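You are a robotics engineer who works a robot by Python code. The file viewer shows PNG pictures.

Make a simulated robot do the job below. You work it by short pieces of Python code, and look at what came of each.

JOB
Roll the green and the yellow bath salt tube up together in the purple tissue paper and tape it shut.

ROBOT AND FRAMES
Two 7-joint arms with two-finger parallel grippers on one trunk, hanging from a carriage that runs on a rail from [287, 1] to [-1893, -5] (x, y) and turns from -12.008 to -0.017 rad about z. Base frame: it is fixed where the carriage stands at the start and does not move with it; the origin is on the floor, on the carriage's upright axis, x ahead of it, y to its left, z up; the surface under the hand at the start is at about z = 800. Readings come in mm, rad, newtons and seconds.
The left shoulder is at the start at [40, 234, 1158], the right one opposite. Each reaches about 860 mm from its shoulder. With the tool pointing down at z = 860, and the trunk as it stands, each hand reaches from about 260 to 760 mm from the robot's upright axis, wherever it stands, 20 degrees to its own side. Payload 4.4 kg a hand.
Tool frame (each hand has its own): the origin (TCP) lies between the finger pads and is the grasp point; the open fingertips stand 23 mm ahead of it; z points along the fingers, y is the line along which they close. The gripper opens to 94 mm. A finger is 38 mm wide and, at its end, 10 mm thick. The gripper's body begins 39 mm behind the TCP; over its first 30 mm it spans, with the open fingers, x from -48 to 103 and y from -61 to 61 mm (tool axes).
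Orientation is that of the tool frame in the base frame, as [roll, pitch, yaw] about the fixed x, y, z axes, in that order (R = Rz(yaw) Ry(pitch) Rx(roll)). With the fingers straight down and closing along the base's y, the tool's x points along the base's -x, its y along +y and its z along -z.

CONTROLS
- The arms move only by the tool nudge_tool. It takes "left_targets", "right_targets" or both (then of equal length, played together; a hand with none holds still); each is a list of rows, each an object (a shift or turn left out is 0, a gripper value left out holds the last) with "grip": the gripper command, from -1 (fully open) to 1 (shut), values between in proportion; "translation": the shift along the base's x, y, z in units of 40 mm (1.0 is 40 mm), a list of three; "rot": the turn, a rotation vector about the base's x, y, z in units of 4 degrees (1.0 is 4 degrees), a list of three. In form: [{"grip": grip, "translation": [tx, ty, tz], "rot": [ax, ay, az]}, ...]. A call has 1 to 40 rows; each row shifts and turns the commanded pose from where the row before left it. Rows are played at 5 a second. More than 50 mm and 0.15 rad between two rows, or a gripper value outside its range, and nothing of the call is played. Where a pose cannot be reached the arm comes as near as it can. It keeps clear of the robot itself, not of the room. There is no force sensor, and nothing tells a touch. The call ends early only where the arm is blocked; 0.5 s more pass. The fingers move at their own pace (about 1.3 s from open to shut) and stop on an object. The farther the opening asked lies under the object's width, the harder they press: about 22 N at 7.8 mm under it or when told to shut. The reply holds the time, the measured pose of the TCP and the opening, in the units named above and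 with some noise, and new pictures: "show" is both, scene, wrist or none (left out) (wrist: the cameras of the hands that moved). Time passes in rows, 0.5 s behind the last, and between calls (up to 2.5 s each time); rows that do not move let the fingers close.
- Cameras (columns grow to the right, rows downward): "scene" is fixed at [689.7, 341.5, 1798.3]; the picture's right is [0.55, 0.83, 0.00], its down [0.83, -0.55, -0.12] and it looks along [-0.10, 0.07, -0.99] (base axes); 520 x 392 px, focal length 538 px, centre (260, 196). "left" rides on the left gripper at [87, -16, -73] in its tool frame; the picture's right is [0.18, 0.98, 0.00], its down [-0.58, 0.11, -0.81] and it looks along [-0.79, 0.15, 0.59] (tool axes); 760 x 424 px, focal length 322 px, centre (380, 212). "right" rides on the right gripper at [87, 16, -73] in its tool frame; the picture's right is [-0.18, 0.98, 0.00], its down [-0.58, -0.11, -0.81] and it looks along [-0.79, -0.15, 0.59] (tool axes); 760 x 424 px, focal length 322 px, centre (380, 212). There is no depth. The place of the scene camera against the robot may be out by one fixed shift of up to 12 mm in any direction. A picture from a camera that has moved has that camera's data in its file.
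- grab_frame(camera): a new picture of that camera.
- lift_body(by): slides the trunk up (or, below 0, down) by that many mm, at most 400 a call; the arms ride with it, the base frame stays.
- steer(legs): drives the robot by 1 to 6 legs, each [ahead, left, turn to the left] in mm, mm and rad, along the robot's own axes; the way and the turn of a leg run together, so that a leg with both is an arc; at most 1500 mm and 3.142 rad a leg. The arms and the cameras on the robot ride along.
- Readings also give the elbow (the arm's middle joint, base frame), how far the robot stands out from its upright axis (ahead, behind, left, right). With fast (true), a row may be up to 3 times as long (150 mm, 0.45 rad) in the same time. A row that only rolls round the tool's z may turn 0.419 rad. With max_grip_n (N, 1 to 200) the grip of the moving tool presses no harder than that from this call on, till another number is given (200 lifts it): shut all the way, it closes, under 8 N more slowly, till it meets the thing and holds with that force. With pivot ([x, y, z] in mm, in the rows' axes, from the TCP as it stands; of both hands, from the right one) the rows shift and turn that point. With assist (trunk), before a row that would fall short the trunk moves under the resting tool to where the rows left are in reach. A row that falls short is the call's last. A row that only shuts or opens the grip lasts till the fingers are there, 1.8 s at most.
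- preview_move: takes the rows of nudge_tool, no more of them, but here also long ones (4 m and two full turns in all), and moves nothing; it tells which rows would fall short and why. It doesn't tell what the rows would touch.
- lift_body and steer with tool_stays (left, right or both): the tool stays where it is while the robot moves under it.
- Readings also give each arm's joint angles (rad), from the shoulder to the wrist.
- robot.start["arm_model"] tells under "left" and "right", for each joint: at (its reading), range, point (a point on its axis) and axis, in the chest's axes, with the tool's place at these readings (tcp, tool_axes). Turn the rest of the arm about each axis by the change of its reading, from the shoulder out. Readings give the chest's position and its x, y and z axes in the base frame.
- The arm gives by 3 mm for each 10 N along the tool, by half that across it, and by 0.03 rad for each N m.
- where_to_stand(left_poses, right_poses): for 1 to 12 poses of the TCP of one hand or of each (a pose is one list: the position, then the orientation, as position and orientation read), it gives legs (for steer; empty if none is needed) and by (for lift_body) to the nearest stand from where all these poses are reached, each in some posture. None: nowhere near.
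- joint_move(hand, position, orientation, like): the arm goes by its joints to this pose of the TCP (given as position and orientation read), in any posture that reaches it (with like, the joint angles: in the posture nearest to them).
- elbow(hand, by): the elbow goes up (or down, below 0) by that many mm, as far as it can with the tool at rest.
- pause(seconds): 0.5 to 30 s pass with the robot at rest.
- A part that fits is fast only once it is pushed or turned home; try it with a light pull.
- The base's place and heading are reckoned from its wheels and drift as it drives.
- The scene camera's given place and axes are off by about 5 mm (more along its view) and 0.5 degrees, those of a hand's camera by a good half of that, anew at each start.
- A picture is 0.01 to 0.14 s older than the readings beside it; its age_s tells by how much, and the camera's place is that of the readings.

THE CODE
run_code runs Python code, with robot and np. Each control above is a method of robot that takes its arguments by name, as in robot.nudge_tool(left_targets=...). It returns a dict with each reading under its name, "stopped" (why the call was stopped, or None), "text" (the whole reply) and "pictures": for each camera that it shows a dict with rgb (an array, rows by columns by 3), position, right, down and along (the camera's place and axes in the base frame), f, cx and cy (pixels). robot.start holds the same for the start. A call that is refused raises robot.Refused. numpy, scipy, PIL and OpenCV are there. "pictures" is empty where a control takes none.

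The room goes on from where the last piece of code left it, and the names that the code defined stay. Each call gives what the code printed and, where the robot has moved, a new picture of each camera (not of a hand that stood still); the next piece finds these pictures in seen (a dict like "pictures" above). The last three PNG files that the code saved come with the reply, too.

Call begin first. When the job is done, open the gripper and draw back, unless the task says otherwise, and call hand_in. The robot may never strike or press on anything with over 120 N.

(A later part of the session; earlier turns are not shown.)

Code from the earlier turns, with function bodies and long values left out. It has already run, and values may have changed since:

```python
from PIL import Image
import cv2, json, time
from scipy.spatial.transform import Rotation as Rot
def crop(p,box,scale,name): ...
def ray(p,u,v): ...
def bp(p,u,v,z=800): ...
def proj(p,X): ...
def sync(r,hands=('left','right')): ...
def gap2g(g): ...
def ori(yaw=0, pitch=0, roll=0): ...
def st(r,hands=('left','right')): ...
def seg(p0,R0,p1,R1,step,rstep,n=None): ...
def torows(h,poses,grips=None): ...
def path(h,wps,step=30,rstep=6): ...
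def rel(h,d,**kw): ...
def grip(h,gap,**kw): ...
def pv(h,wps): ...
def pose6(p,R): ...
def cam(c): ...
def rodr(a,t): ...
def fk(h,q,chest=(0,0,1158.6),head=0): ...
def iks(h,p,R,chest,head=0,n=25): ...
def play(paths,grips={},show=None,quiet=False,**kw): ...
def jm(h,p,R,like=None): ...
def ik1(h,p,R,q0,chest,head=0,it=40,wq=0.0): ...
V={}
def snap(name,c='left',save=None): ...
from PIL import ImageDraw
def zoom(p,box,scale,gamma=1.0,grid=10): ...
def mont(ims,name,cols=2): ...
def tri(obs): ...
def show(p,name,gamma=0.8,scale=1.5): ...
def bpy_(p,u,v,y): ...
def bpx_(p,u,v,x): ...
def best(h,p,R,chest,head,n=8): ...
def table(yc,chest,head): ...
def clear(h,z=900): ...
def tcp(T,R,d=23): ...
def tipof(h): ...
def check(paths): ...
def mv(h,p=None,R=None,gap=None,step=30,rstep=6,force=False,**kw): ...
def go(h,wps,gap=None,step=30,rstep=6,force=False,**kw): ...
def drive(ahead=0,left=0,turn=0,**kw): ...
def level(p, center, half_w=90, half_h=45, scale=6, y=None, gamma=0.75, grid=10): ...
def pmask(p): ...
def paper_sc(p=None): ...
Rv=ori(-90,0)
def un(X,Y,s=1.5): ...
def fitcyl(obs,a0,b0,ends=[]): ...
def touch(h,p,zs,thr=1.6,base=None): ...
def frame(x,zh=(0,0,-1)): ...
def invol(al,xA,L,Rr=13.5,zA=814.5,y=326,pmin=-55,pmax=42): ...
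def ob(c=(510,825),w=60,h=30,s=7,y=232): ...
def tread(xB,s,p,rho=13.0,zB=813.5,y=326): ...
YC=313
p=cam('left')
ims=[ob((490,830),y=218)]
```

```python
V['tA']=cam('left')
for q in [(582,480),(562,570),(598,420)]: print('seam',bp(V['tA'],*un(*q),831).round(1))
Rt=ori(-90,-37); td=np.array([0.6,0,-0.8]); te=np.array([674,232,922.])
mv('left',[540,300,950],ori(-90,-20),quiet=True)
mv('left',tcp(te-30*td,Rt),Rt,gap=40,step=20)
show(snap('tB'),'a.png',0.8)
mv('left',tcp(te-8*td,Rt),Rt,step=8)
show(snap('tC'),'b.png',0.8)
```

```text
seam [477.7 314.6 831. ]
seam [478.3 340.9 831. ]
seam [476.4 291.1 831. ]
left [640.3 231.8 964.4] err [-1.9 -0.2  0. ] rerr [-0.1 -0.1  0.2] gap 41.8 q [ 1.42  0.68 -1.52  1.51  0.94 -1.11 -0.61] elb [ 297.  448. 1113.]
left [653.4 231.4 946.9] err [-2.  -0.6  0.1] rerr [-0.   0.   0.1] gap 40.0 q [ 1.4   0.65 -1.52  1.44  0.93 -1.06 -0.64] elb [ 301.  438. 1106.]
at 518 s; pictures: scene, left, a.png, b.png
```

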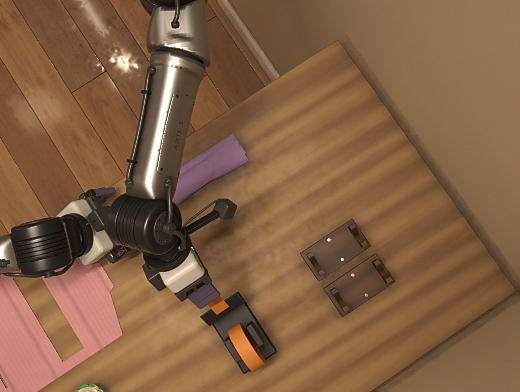

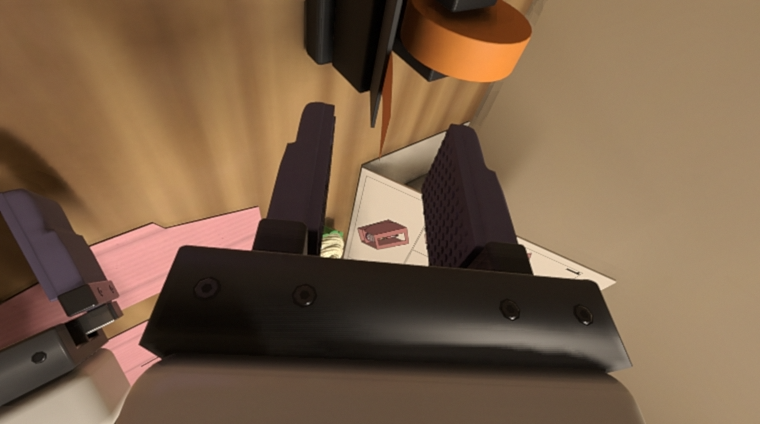

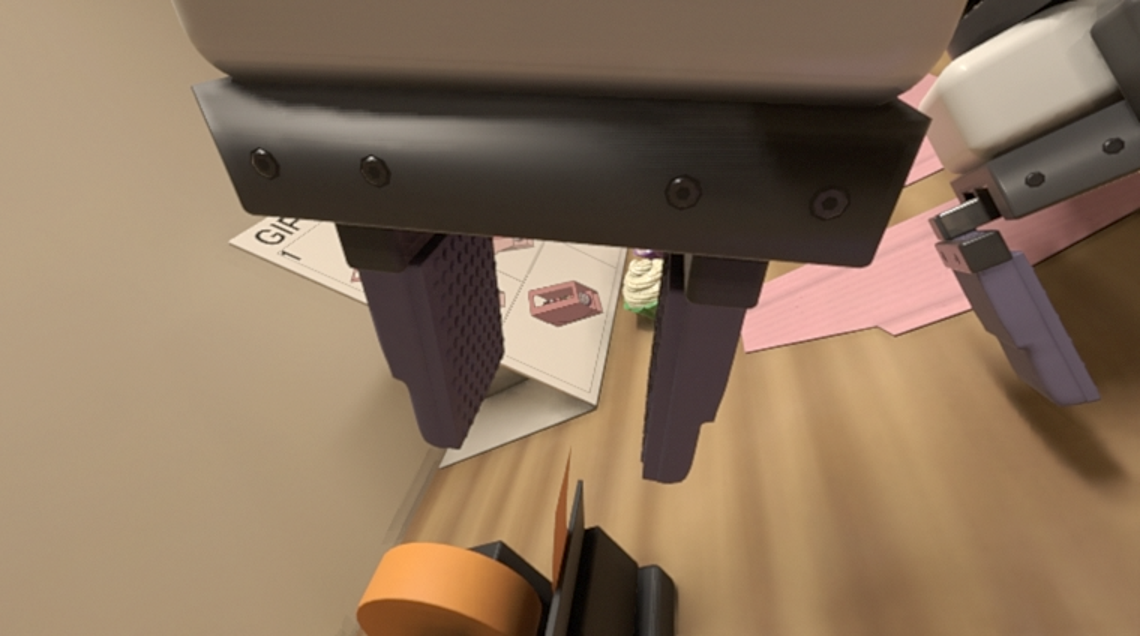

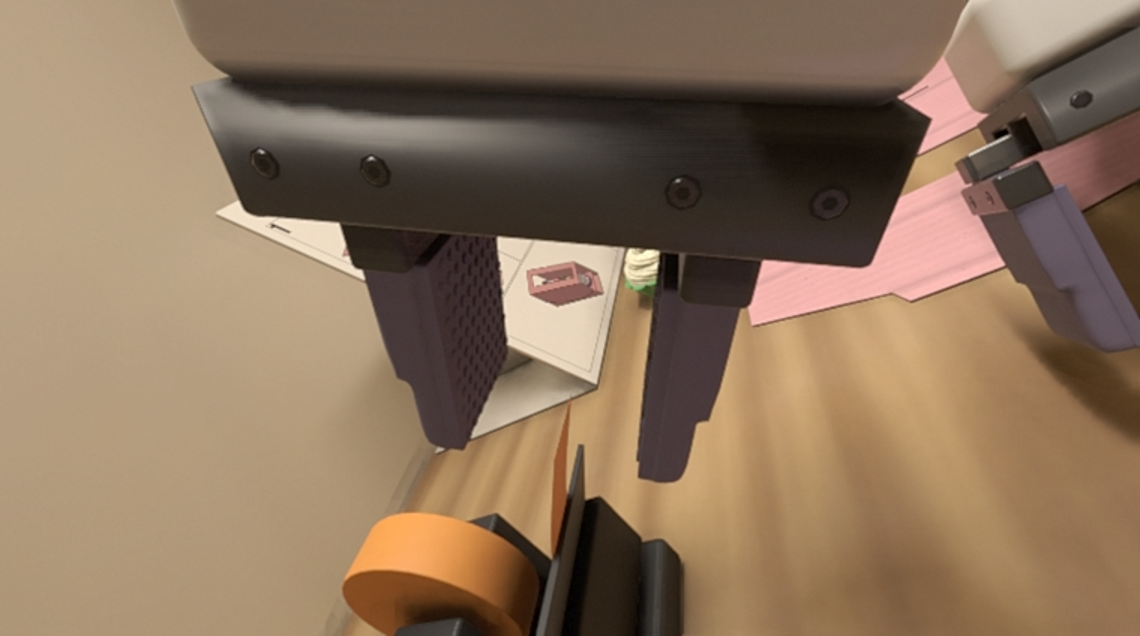

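```python
c1=tri([(V['tA'],*un(139,53)),(V['tB'],*un(570.5,447)),(V['tC'],*un(570,399))]); print('free -y',c1)
c2=tri([(V['tA'],*un(80,62)),(V['tC'],*un(555,455)),(V['tB'],*un(557,500))]); print('free +y',c2)
for q in [(139,53),(127,151)]: print(bpy_(V['tA'],*un(*q),220).round(1))
for q in [(80,62),(73,165)]: print(bpy_(V['tA'],*un(*q),244).round(1))
for k,q in (('tB',(570.5,447)),('tC',(570,399))): print(k,bpy_(V[k],*un(*q),220).round(1))
mont([zoom(V['tB'],(350,10,420,170),5,.7),zoom(V['tC'],(350,10,420,170),5,.7)],'a.png')
```

```text
free -y (array([673. , 218.8, 923. ]), [array([0.2, 0.1]), array([0.2, 0.8]), array([-0.4, -0.8])])
free +y (array([673.6, 239.5, 923.1]), [array([-3.7,  1. ]), array([ 0.8, -1.7]), array([ 1.3, -2. ])])
[671.5 220.  923.1]
[702.4 220.  883.3]
[670.5 244.  923.4]
[701.5 244.  884.9]
tB [672.1 220.  923.6]
tC [671.9 220.  924.4]
at 518 s; pictures: a.png
```

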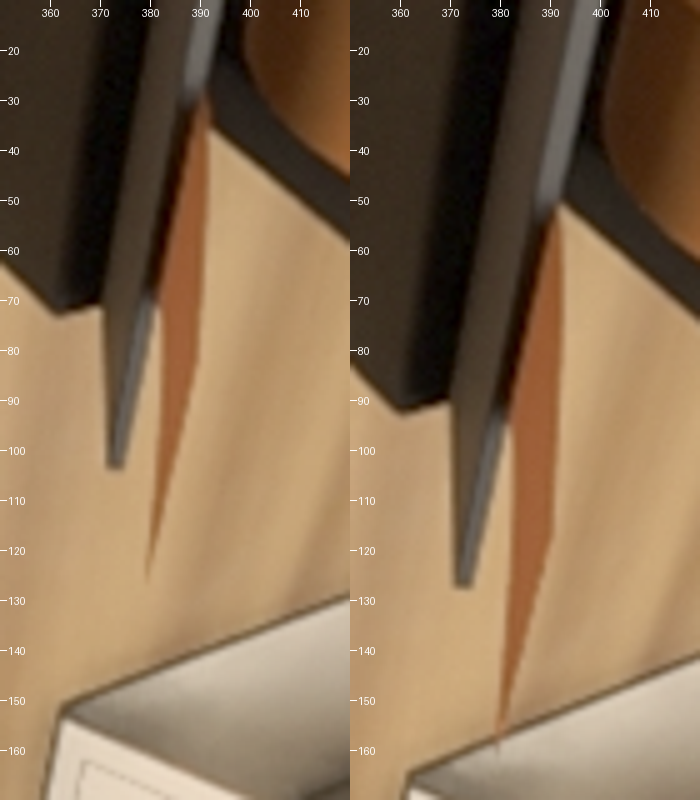

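```python
tn=np.array([0.8,0,0.6])
rel('left',20.4*td+1.0*tn,step=4)
grip('left',0,max_grip_n=12)
ims=[zoom(snap('tD'),(300,0,480,200),3,.7)]
rel('left',5*tn-3*td,step=1.5); ims.append(zoom(snap('tE'),(300,0,480,200),3,.7))
rel('left',6*tn-5*td,step=1.5); ims.append(zoom(snap('tF'),(300,0,480,200),3,.7))
mont(ims,'a.png',3)
show(cam('right'),'b.png')
```

```text
left [666.6 231.6 931.4] err [-1.8 -0.4  0.4] rerr [-0.   0.   0.1] gap 40.0 q [ 1.4   0.62 -1.56  1.36  0.95 -1.02 -0.65] elb [ 312.  427. 1098.]
left [666.4 231.5 931.2] err [-2.  -0.5  0.2] rerr [-0.   0.   0.1] gap 1.6 q [ 1.4   0.62 -1.56  1.36  0.95 -1.02 -0.65] elb [ 312.  427. 1098.]
left [669.5 232.1 932.8] err [-1.1  0.1 -3.6] rerr [-0.1  0.2  0. ] gap 1.6 q [ 1.4   0.61 -1.55  1.35  0.96 -1.02 -0.66] elb [ 312.  426. 1100.]
left [670.5 231.2 941. ] err [-1.9 -0.8 -3. ] rerr [-0.1  0.2  0. ] gap 1.6 q [ 1.42  0.61 -1.55  1.35  0.97 -1.03 -0.68] elb [ 317.  424. 1107.]
at 525 s; pictures: scene, left, a.png, b.png
```

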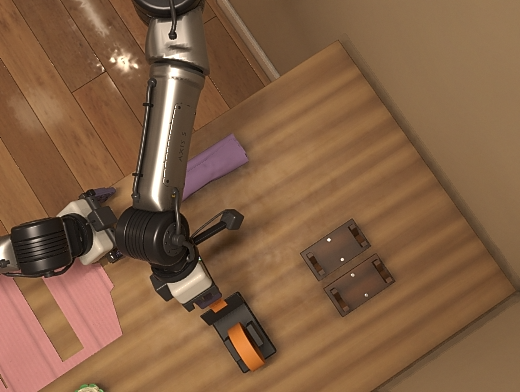

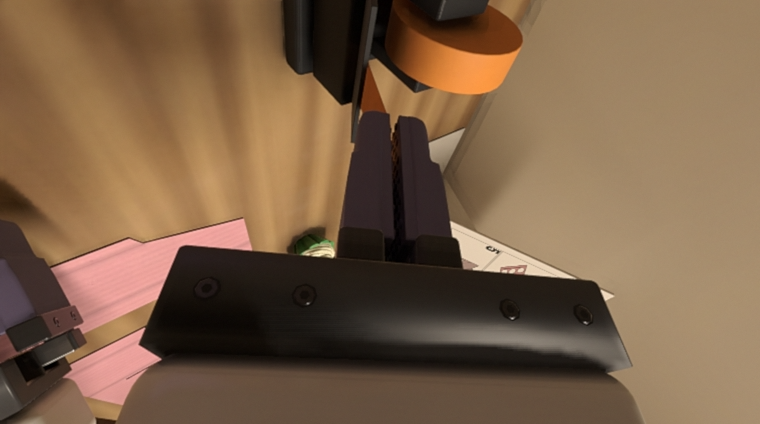

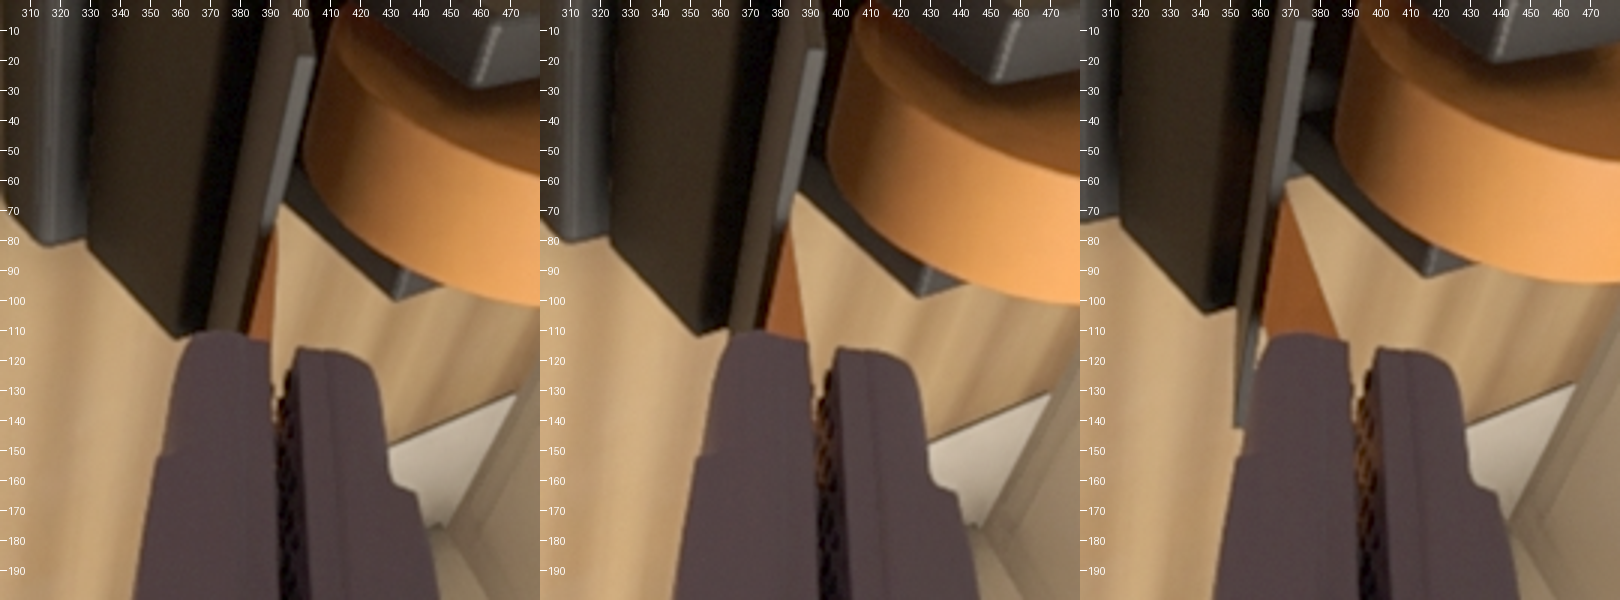

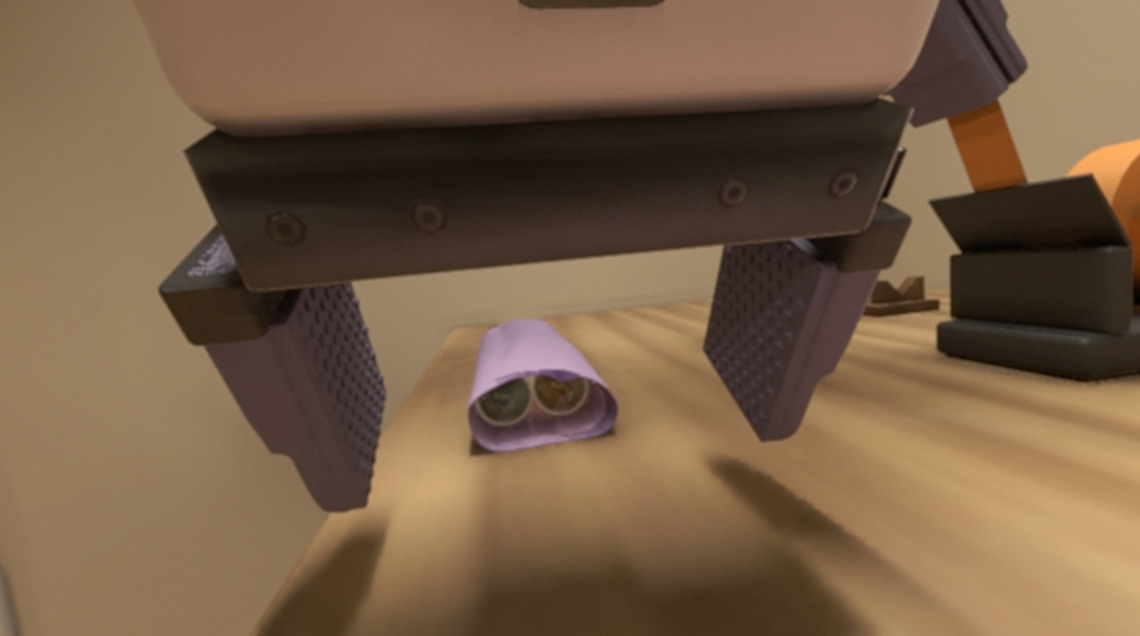

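```python
rel('left',-11*tn+3*td,step=2)
ims=[zoom(snap('tD'),(300,0,480,200),3,.7)]
grip('left',30,max_grip_n=25)
ims.append(zoom(snap('tG'),(300,0,480,200),3,.7))
mont(ims,'a.png',3)
show(cam('right'),'b.png')
```

```text
left [663.3 232.2 934.7] err [-2.1  0.2 -0.3] rerr [0.1 0.  0.1] gap 1.6 q [ 1.4   0.63 -1.55  1.38  0.95 -1.03 -0.65] elb [ 311.  427. 1103.]
left [663.7 232.3 934.5] err [-1.7  0.3 -0.5] rerr [-0.1 -0.1  0.1] gap 29.5 q [ 1.4   0.63 -1.55  1.38  0.95 -1.03 -0.65] elb [ 311.  427. 1103.]
at 527 s; pictures: scene, left, a.png, b.png
```

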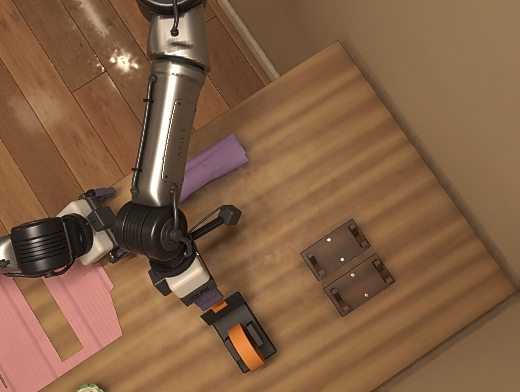

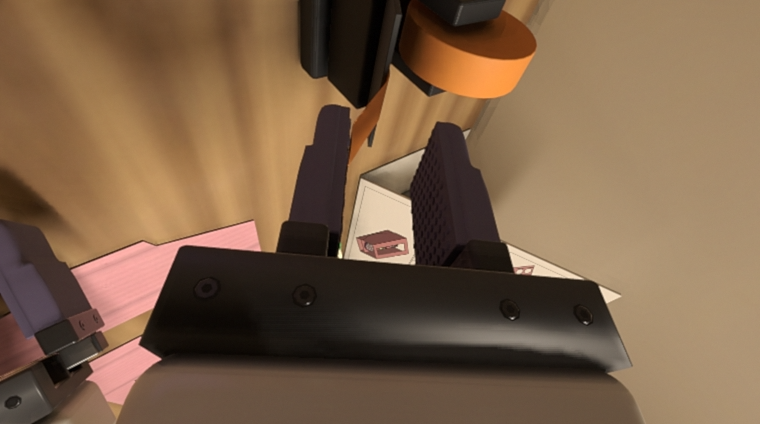

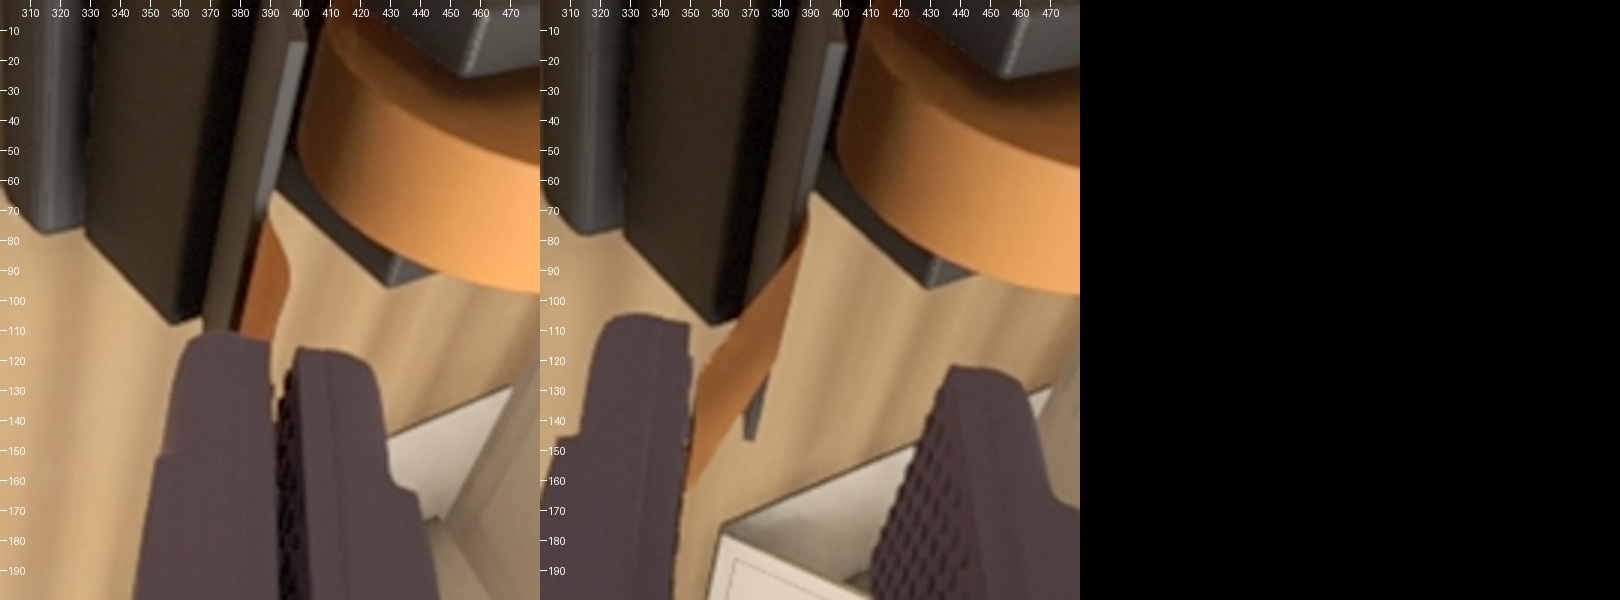

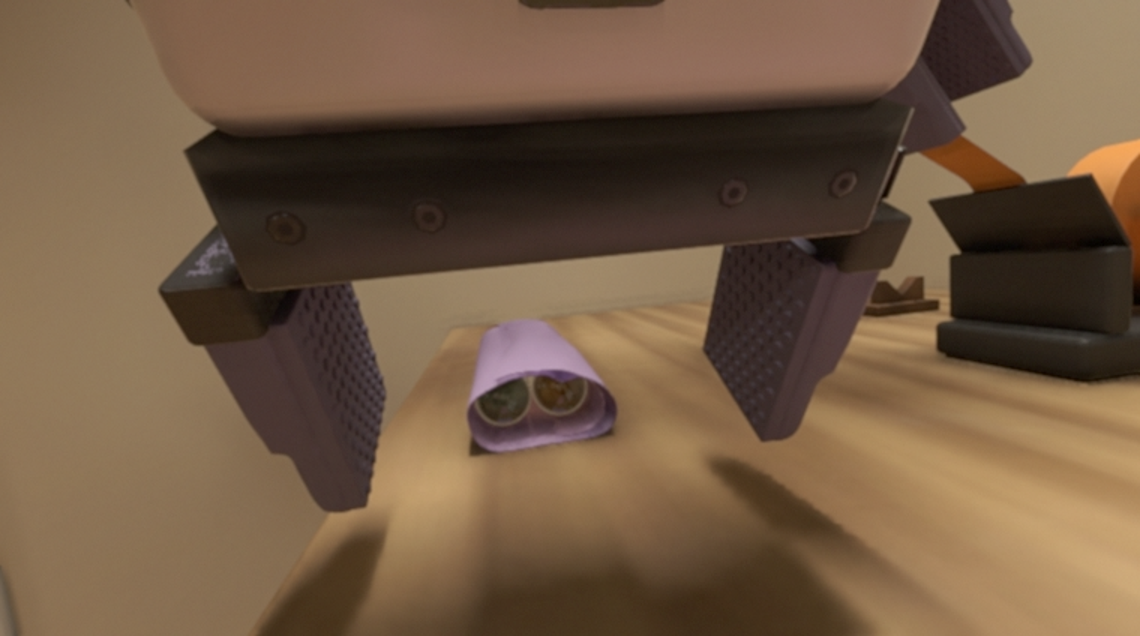

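```python
grip('left',0,max_grip_n=22)
Pl=np.array([702,232,884.]); off=np.array([1.9,0,0.3])
def peel(th,rad):
    a=np.radians(37-th); T=Pl+rad*np.array([-np.sin(a),0,np.cos(a)]); R=ori(-90,min(-37+th*0.6,-12)); return tcp(T,R)+off,R
pa=[peel(th,40.5) for th in range(0,61,4)]
print(check({'left':pa+[peel(60,70)]}))
play({'left':pa})
ims=[zoom(snap('tD'),(280,0,480,200),3,.7)]
for rad in (44,48):
    play({'left':path('left',[peel(60,rad)],step=1.5)}); ims.append(zoom(snap('tD'),(280,0,480,200),3,.7))
mont(ims,'a.png',3)
show(cam('right'),'b.png')
```

```text
left [663.  231.4 934.1] err [-2.4 -0.6 -0.9] rerr [-0.1 -0.1  0.1] gap 1.4 q [ 1.4   0.63 -1.55  1.39  0.95 -1.03 -0.64] elb [ 311.  427. 1103.]
True
left [715.4 231.  943.2] err [ 0.5 -1.  -0.9] rerr [-0.3  0.   0. ] gap 1.4 q [ 1.47  0.26 -1.47  0.57  1.39 -1.33 -1.25] elb [ 359.  300. 1120.]
left [713.9 231.1 948. ] err [-2.4 -0.9  0.7] rerr [-0.3 -0.1  0. ] gap 1.4 q [ 1.47  0.25 -1.46  0.57  1.39 -1.34 -1.26] elb [ 363.  298. 1124.]
left [716.1 230.2 951.3] err [-1.8 -1.8  0.3] rerr [-0.3  0.  -0.1] gap 1.8 q [ 1.48  0.24 -1.46  0.56  1.39 -1.34 -1.26] elb [ 360.  299. 1125.]
at 534 s; pictures: scene, left, a.png, b.png
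```

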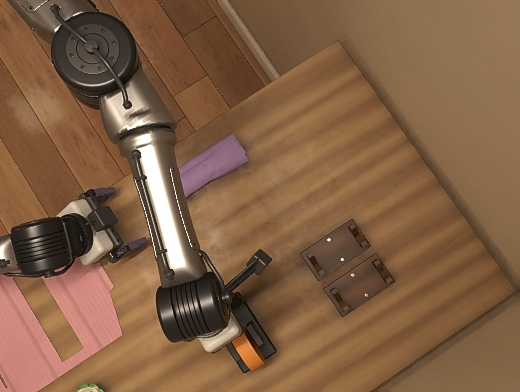

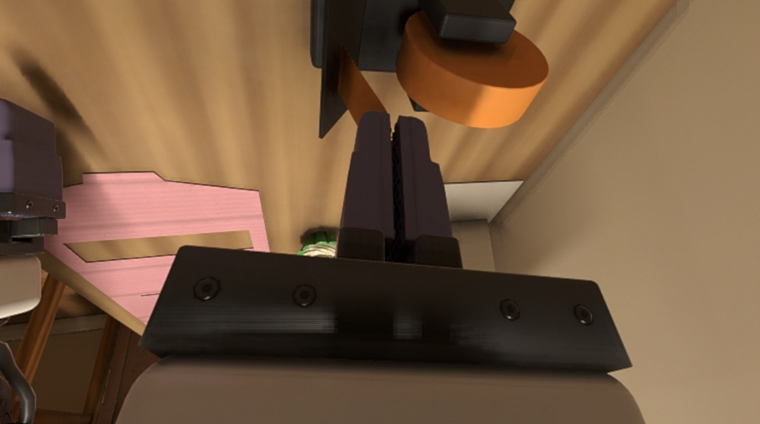

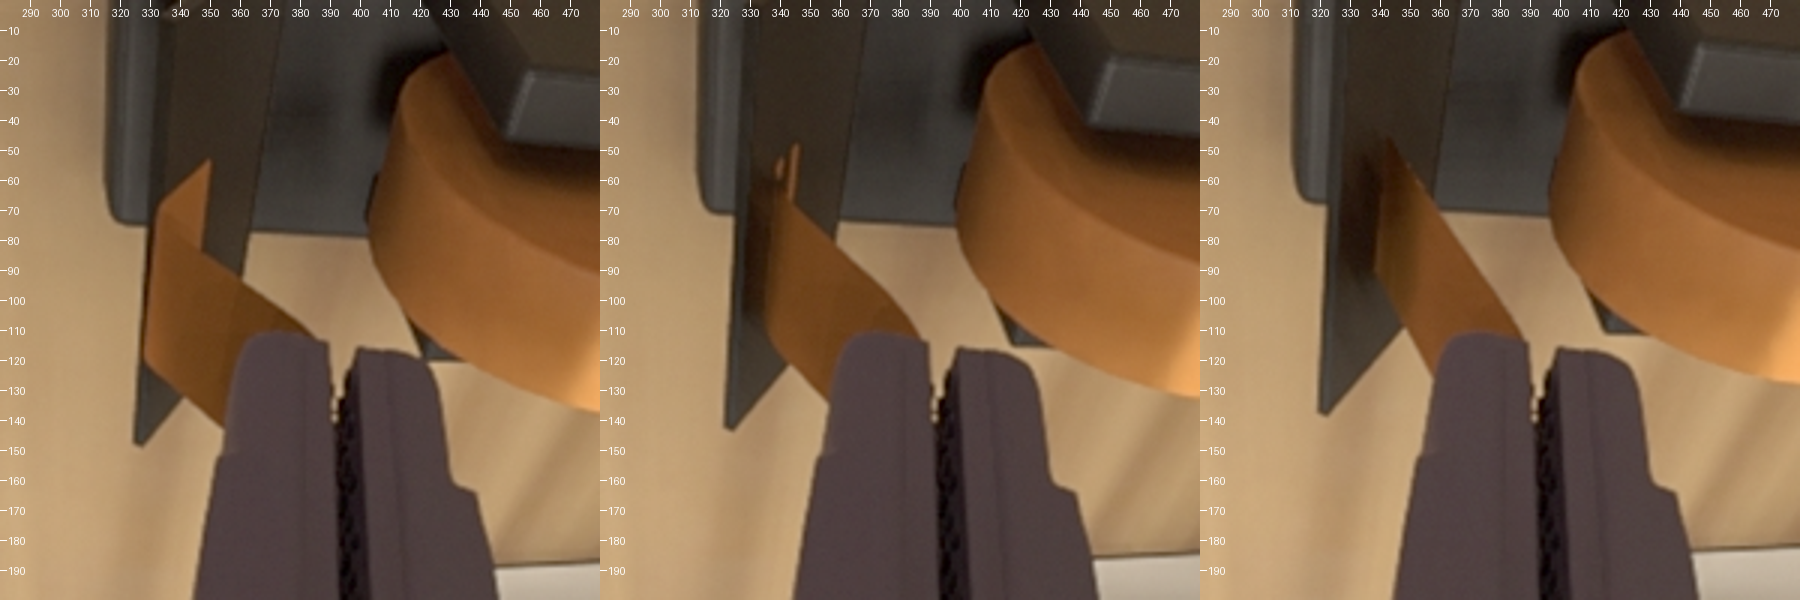

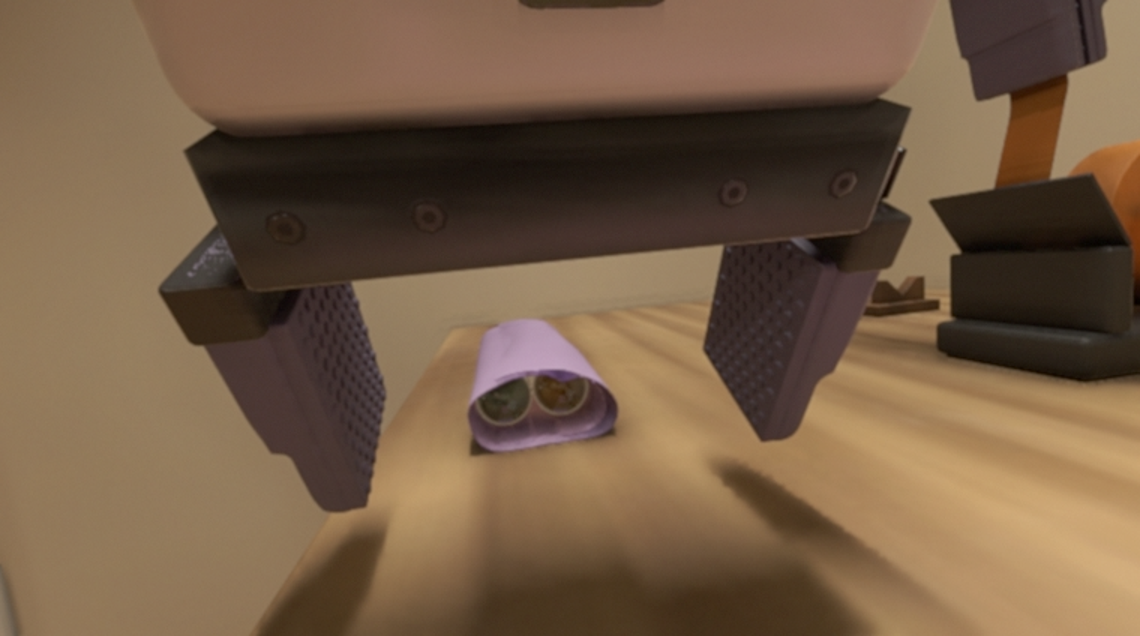

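```python
ims=[]
for rad in (52,57):
    play({'left':path('left',[peel(60,rad)],step=1.5)}); ims.append(zoom(snap('tD'),(280,0,480,200),3,.7))
rel('left',[-4,0,16],step=3); ims.append(zoom(snap('tD'),(280,0,480,200),3,.7))
mont(ims,'a.png',3)
show(cam('right'),'b.png')
```

```text
left [716.8 230.7 954.2] err [-2.6 -1.3 -0.5] rerr [-0.3  0.   0. ] gap 1.8 q [ 1.48  0.23 -1.46  0.52  1.39 -1.34 -1.28] elb [ 363.  295. 1126.]
left [718.9 231.6 959.9] err [-2.5 -0.4  0.6] rerr [-0.3 -0.1 -0.1] gap 1.6 q [ 1.49  0.22 -1.45  0.51  1.39 -1.35 -1.29] elb [ 362.  290. 1132.]
left [715.7 231.3 975.5] err [-1.7 -0.7  0.2] rerr [-0.3 -0.1  0. ] gap 1.6 q [ 1.52  0.26 -1.51  0.57  1.45 -1.36 -1.25] elb [ 361.  300. 1141.]
at 542 s; pictures: scene, left, a.png, b.png
```

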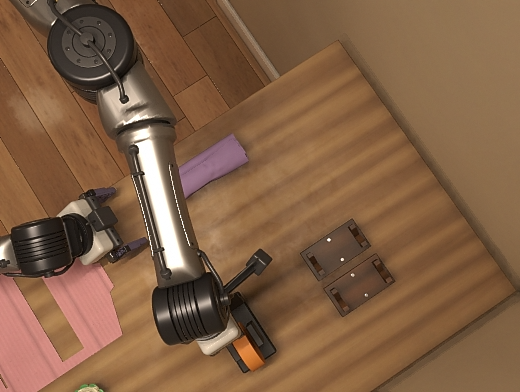

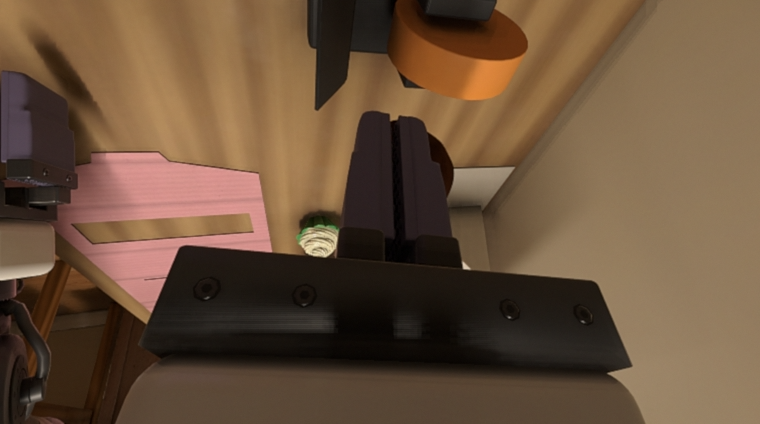

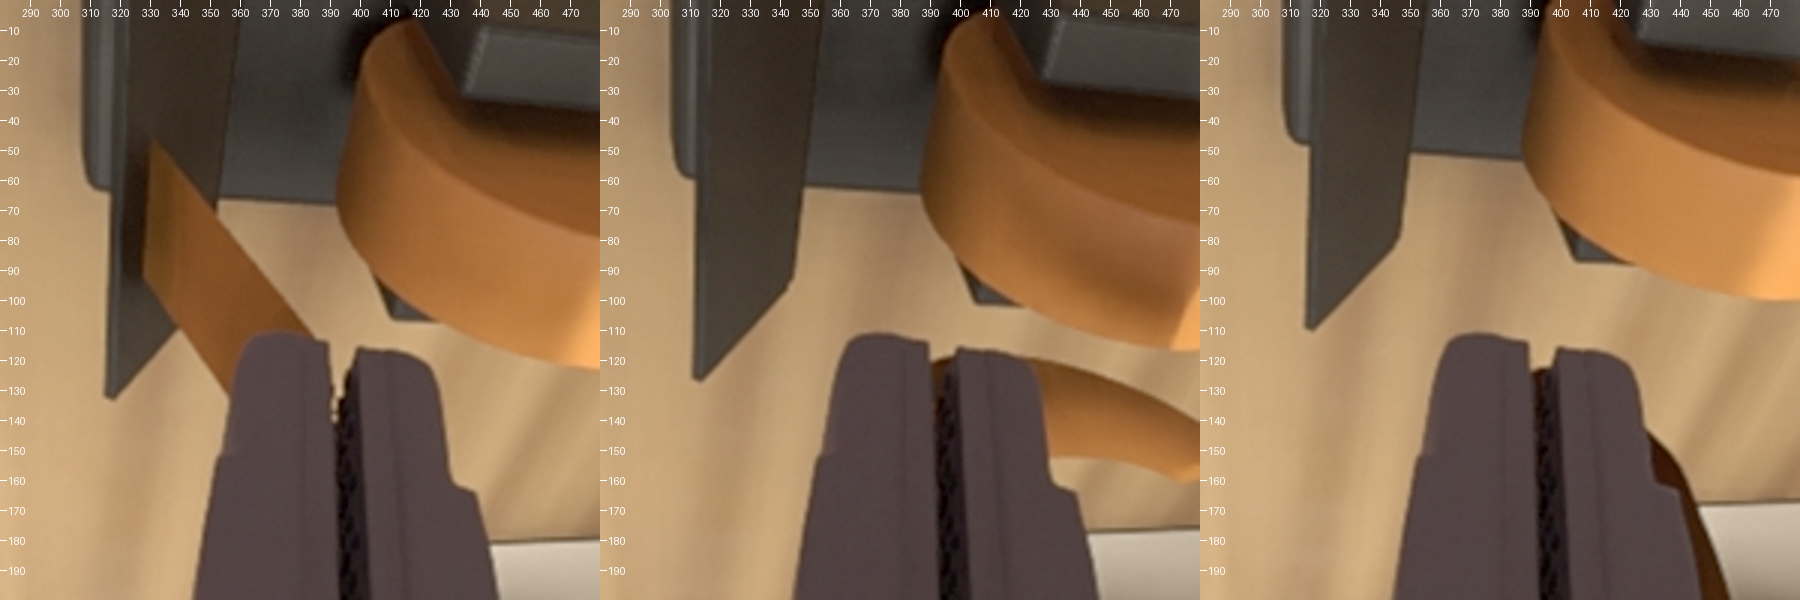

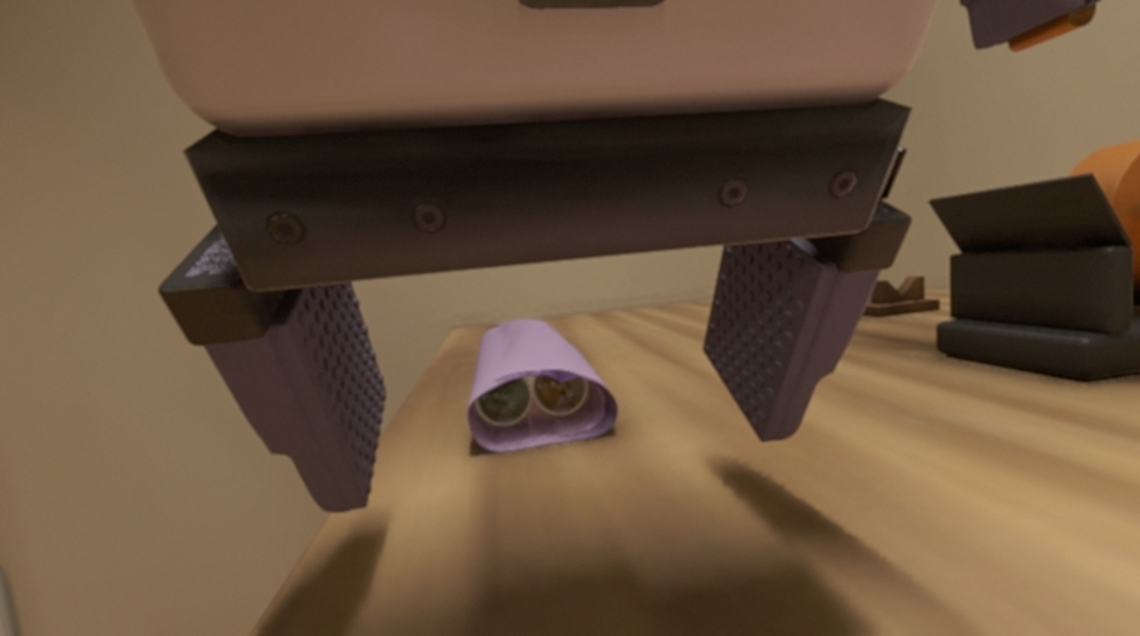

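```python
ims=[]
for k in range(2):
    robot.pause(seconds=1.5); ims.append(zoom(snap('tD'),(300,0,540,280),2.5,.7))
mv('left',[660,290,990],step=8)
ims.append(zoom(snap('tD'),(300,0,540,280),2.5,.7))
mv('left',[560,313,935],ori(-90,-12),step=8)
mv('right',[535,165,880],ori(90,0,34),step=15)
mont(ims,'a.png',3)
p=snap('o','right'); show(p,'b.png'); level(p,(560,895),60,45,7,y=300).save('c.png')
```

```text
left [658.  288.4 990.4] err [-2.  -1.6  0.4] rerr [-0.3  0.  -0.1] gap 1.6 q [ 1.52  0.57 -1.5   1.07  1.42 -1.41 -1.08] elb [ 323.  413. 1140.]
left [557.2 312.8 934.1] err [-2.8 -0.2 -0.9] rerr [-0.3 -0.1  0. ] gap 1.6 q [ 1.4   0.86 -1.5   1.57  1.32 -1.35 -0.85] elb [ 255.  499. 1118.]
right [535.5 166.7 879.2] err [ 0.5  1.7 -0.8] rerr [-0.  -0.2  0.1] gap 94.0 q [ 1.21 -0.03 -1.39  1.03  1.49 -1.04 -0.62] elb [ 348. -192. 1034.]
at 556 s; pictures: scene, right, left, a.png, b.png, c.png
```

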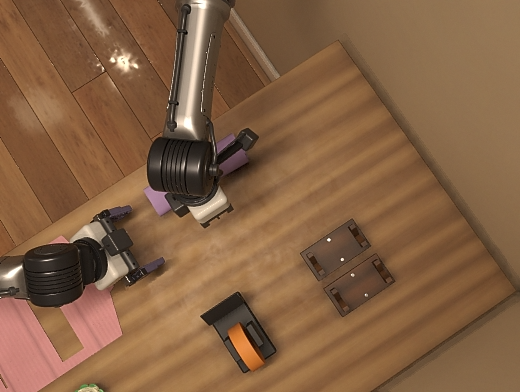

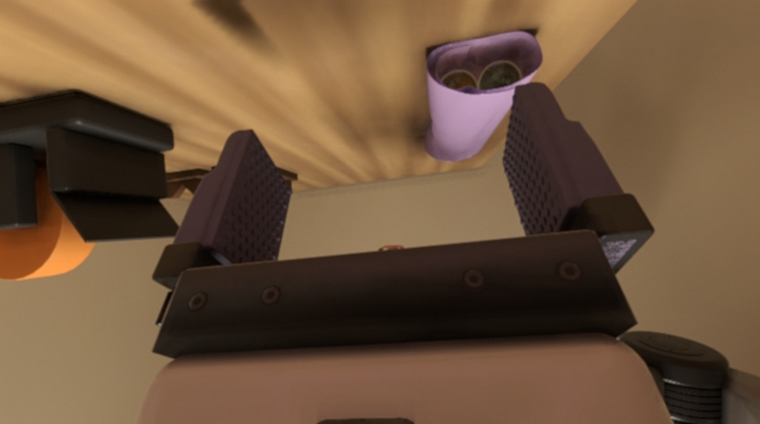

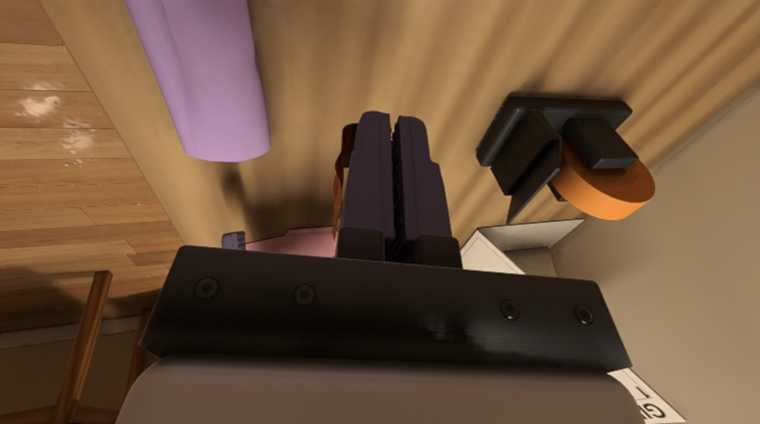

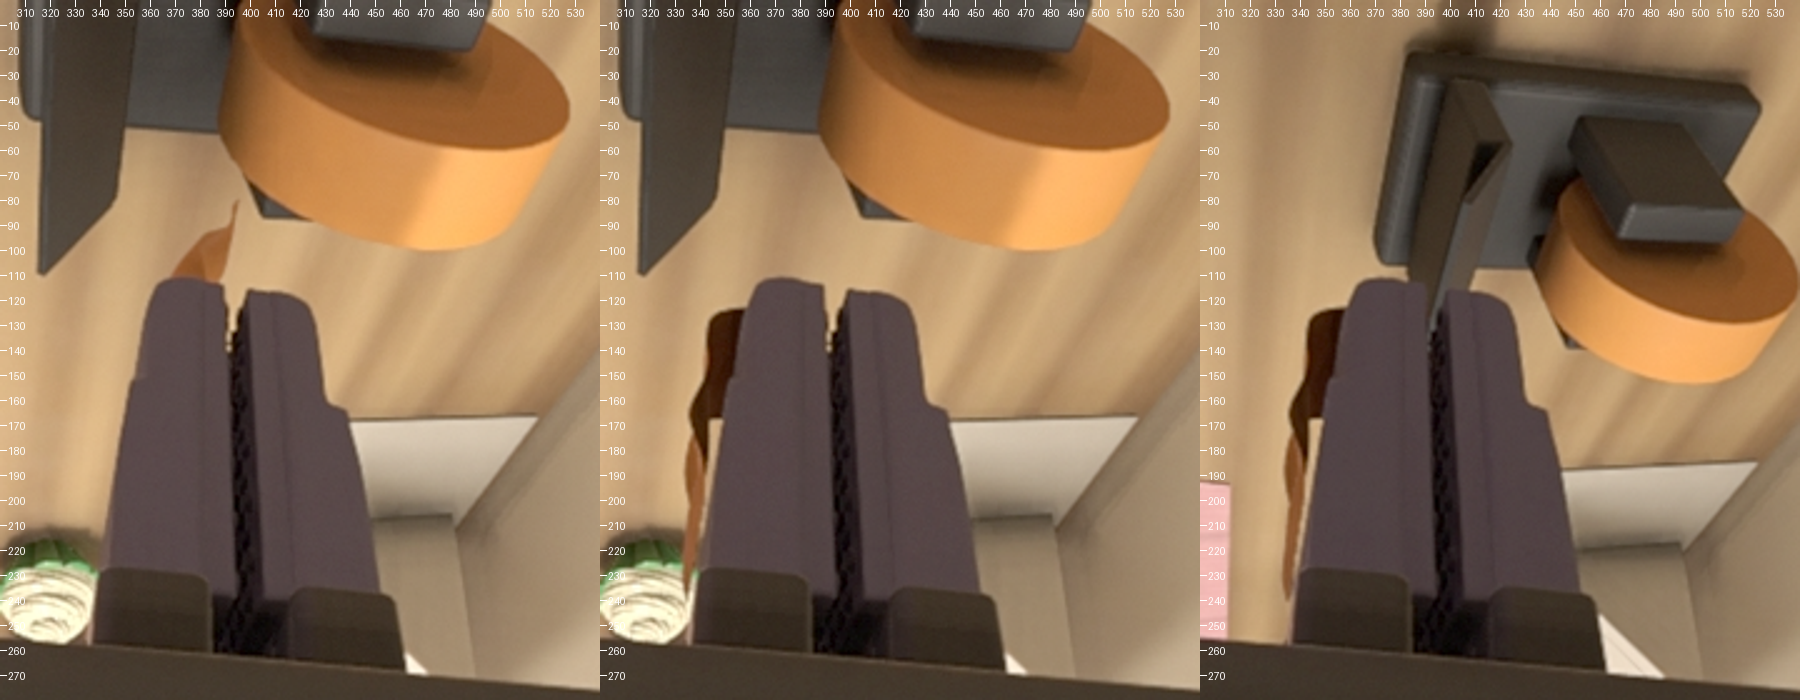

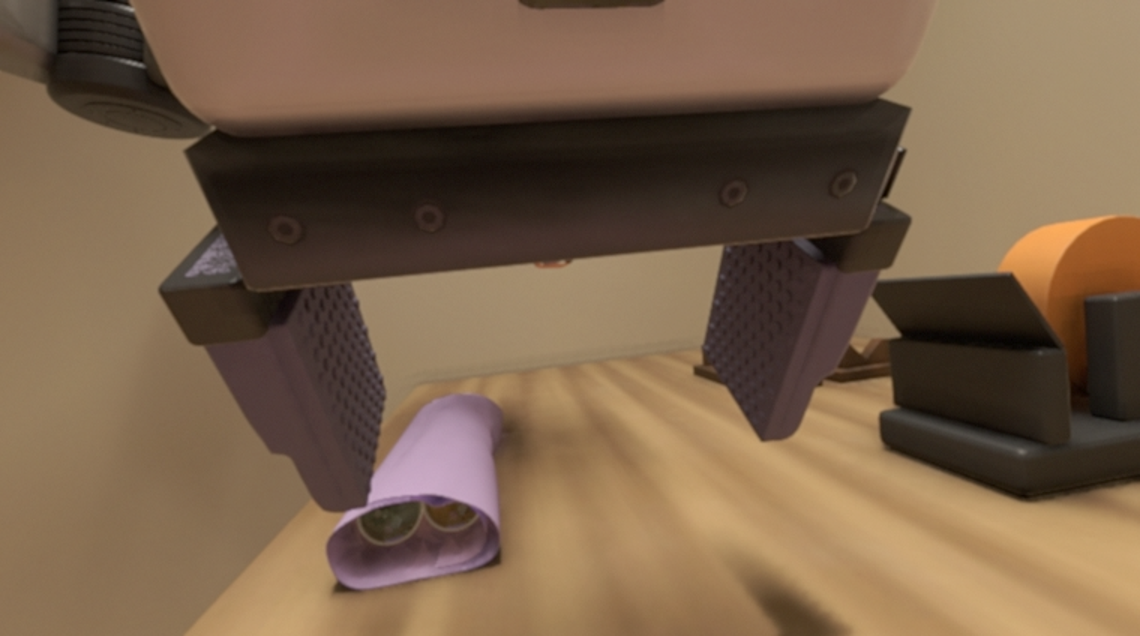

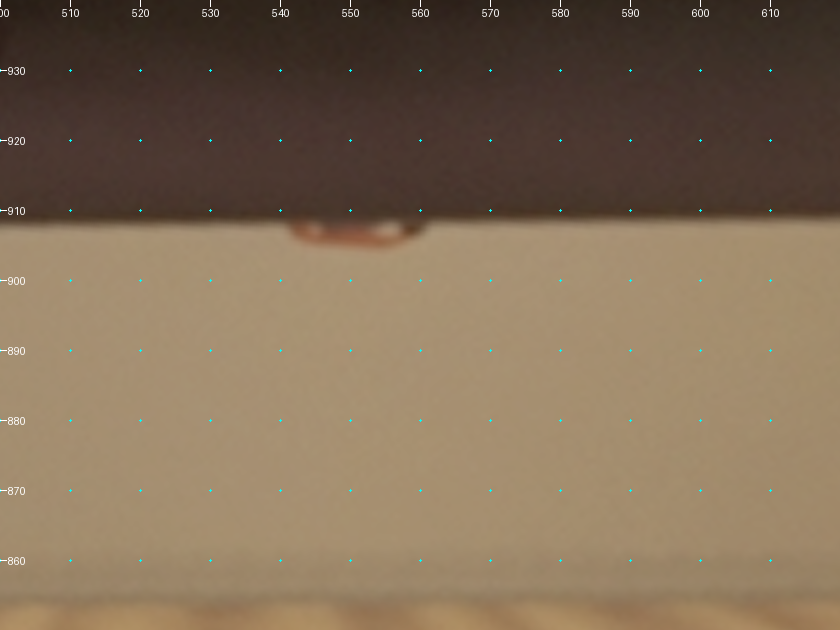

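```python
mv('right',[540,215,925],ori(90,0,34),step=15)
p=snap('o','right'); show(p,'b.png'); a=level(p,(555,925),35,28,11,y=300)
robot.pause(seconds=1)
p=snap('o','right'); b=level(p,(555,925),35,28,11,y=300)
mont([a,b],'a.png')
```

```text
right [539.4 216.9 924.8] err [-0.6  1.9 -0.2] rerr [-0.3 -0.1  0.2] gap 94.0 q [ 1.28 -0.18 -1.35  0.88  1.51 -1.1  -0.63] elb [ 343. -136. 1064.]
at 558 s; pictures: scene, right, b.png, a.png
```

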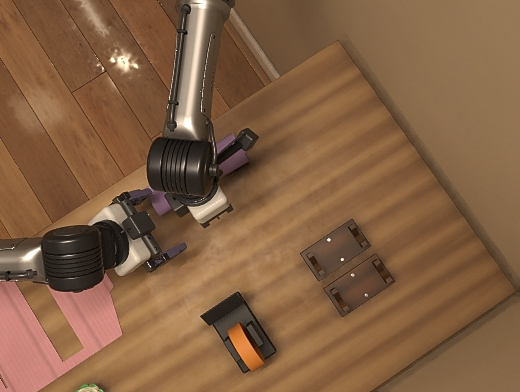

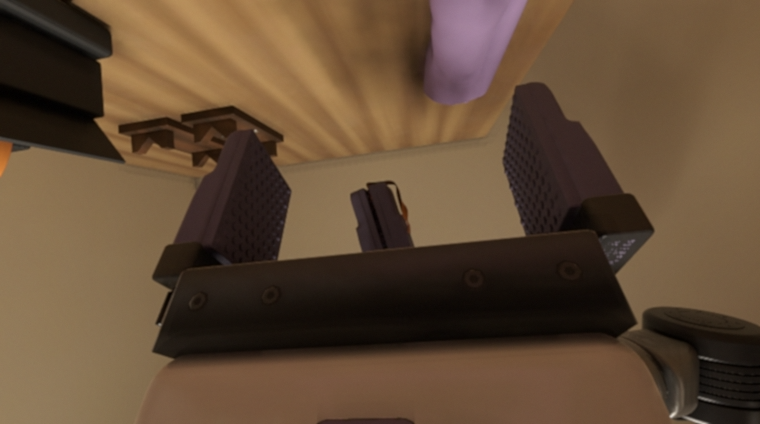

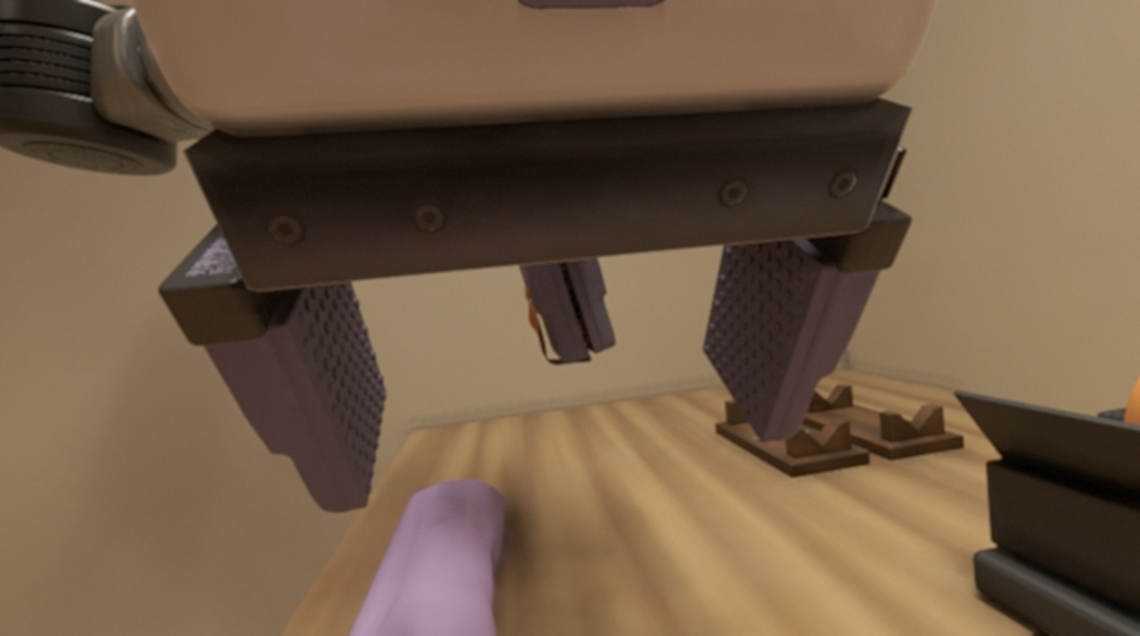

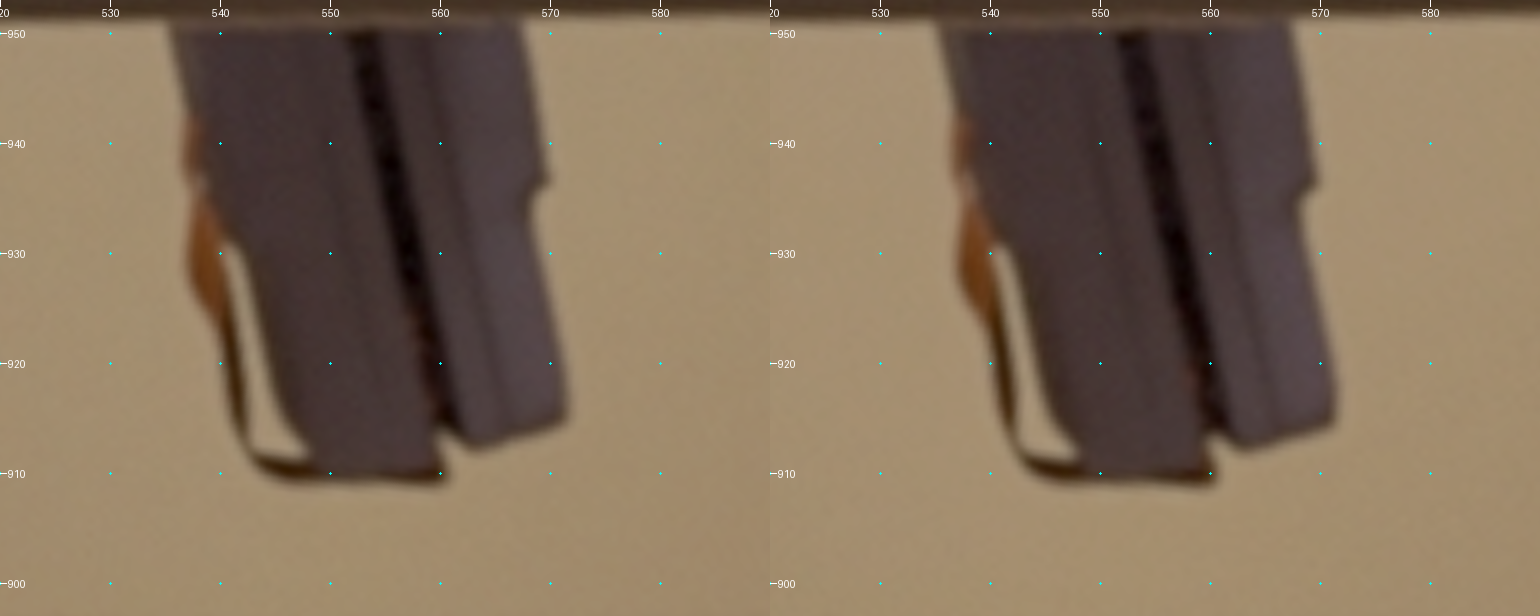

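```python
def toolview(p,h,r,face,c,hw=30,hh=32,scale=10,d=0,gamma=0.6):
    # picture re-projected on a plane of the hand's tool frame; face 'x': plane x=d (shows y,z); face 'y': plane y=d (shows x,z)
    P0=np.array(r[h+'_position']); R=Rot.from_euler('xyz',r[h+'_orientation'])
    us=np.arange(c[0]-hw,c[0]+hw,1/scale); zs=np.arange(c[1]-hh,c[1]+hh,1/scale); U,Z=np.meshgrid(us,zs); D=np.full_like(U,d)
    L=np.stack([D,U,Z],-1) if face=='x' else np.stack([U,D,Z],-1)
    uv=proj(p,P0+R.apply(L.reshape(-1,3))).reshape(U.shape+(2,)).astype(np.float32)-0.5
    a=(255*(p['rgb']/255.)**gamma).astype(np.uint8)
    im=Image.fromarray(cv2.remap(a,uv[...,0],uv[...,1],cv2.INTER_CUBIC)); dr=ImageDraw.Draw(im)
    for x in range(int(np.ceil(us[0]/10))*10,int(us[-1]),10):
        u=(x-us[0])*scale; dr.text((u-6,2),str(x),fill='white')
        for z in range(int(np.ceil(zs[0]/10))*10,int(zs[-1]),10):
            v=(z-zs[0])*scale; dr.ellipse([u-1,v-1,u+1,v+1],fill=(0,255,255)); dr.text((2,v-5),str(z),fill='white')
    return im
def avg(c,n=4):
    ps=[cam(c) for _ in range(n)]; p=dict(ps[-1]); p['rgb']=np.mean([q['rgb'] for q in ps],0).astype(np.uint8); return p
mv('left',[530,325,912],ori(-90,0),step=8,rstep=4)
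ims=[]
for yaw in (-90,-65,-35,0):
    r=mv('left',[530,325,912],ori(yaw,0),rstep=5,quiet=True)
    p=avg('right'); V['w%d'%yaw]=p; V['wr%d'%yaw]=r
    ims.append(level(p,(525,910),32,30,11,y=312,gamma=0.55))
mont(ims,'a.png')
```

```text
left [528.3 323.  912.6] err [-1.7 -2.   0.6] rerr [ 0.2 -0.1 -0. ] gap 1.6 q [ 1.37  0.86 -1.52  1.53  1.44 -1.47 -0.9 ] elb [ 252.  500. 1111.]
at 565 s; pictures: scene, left, a.png
```

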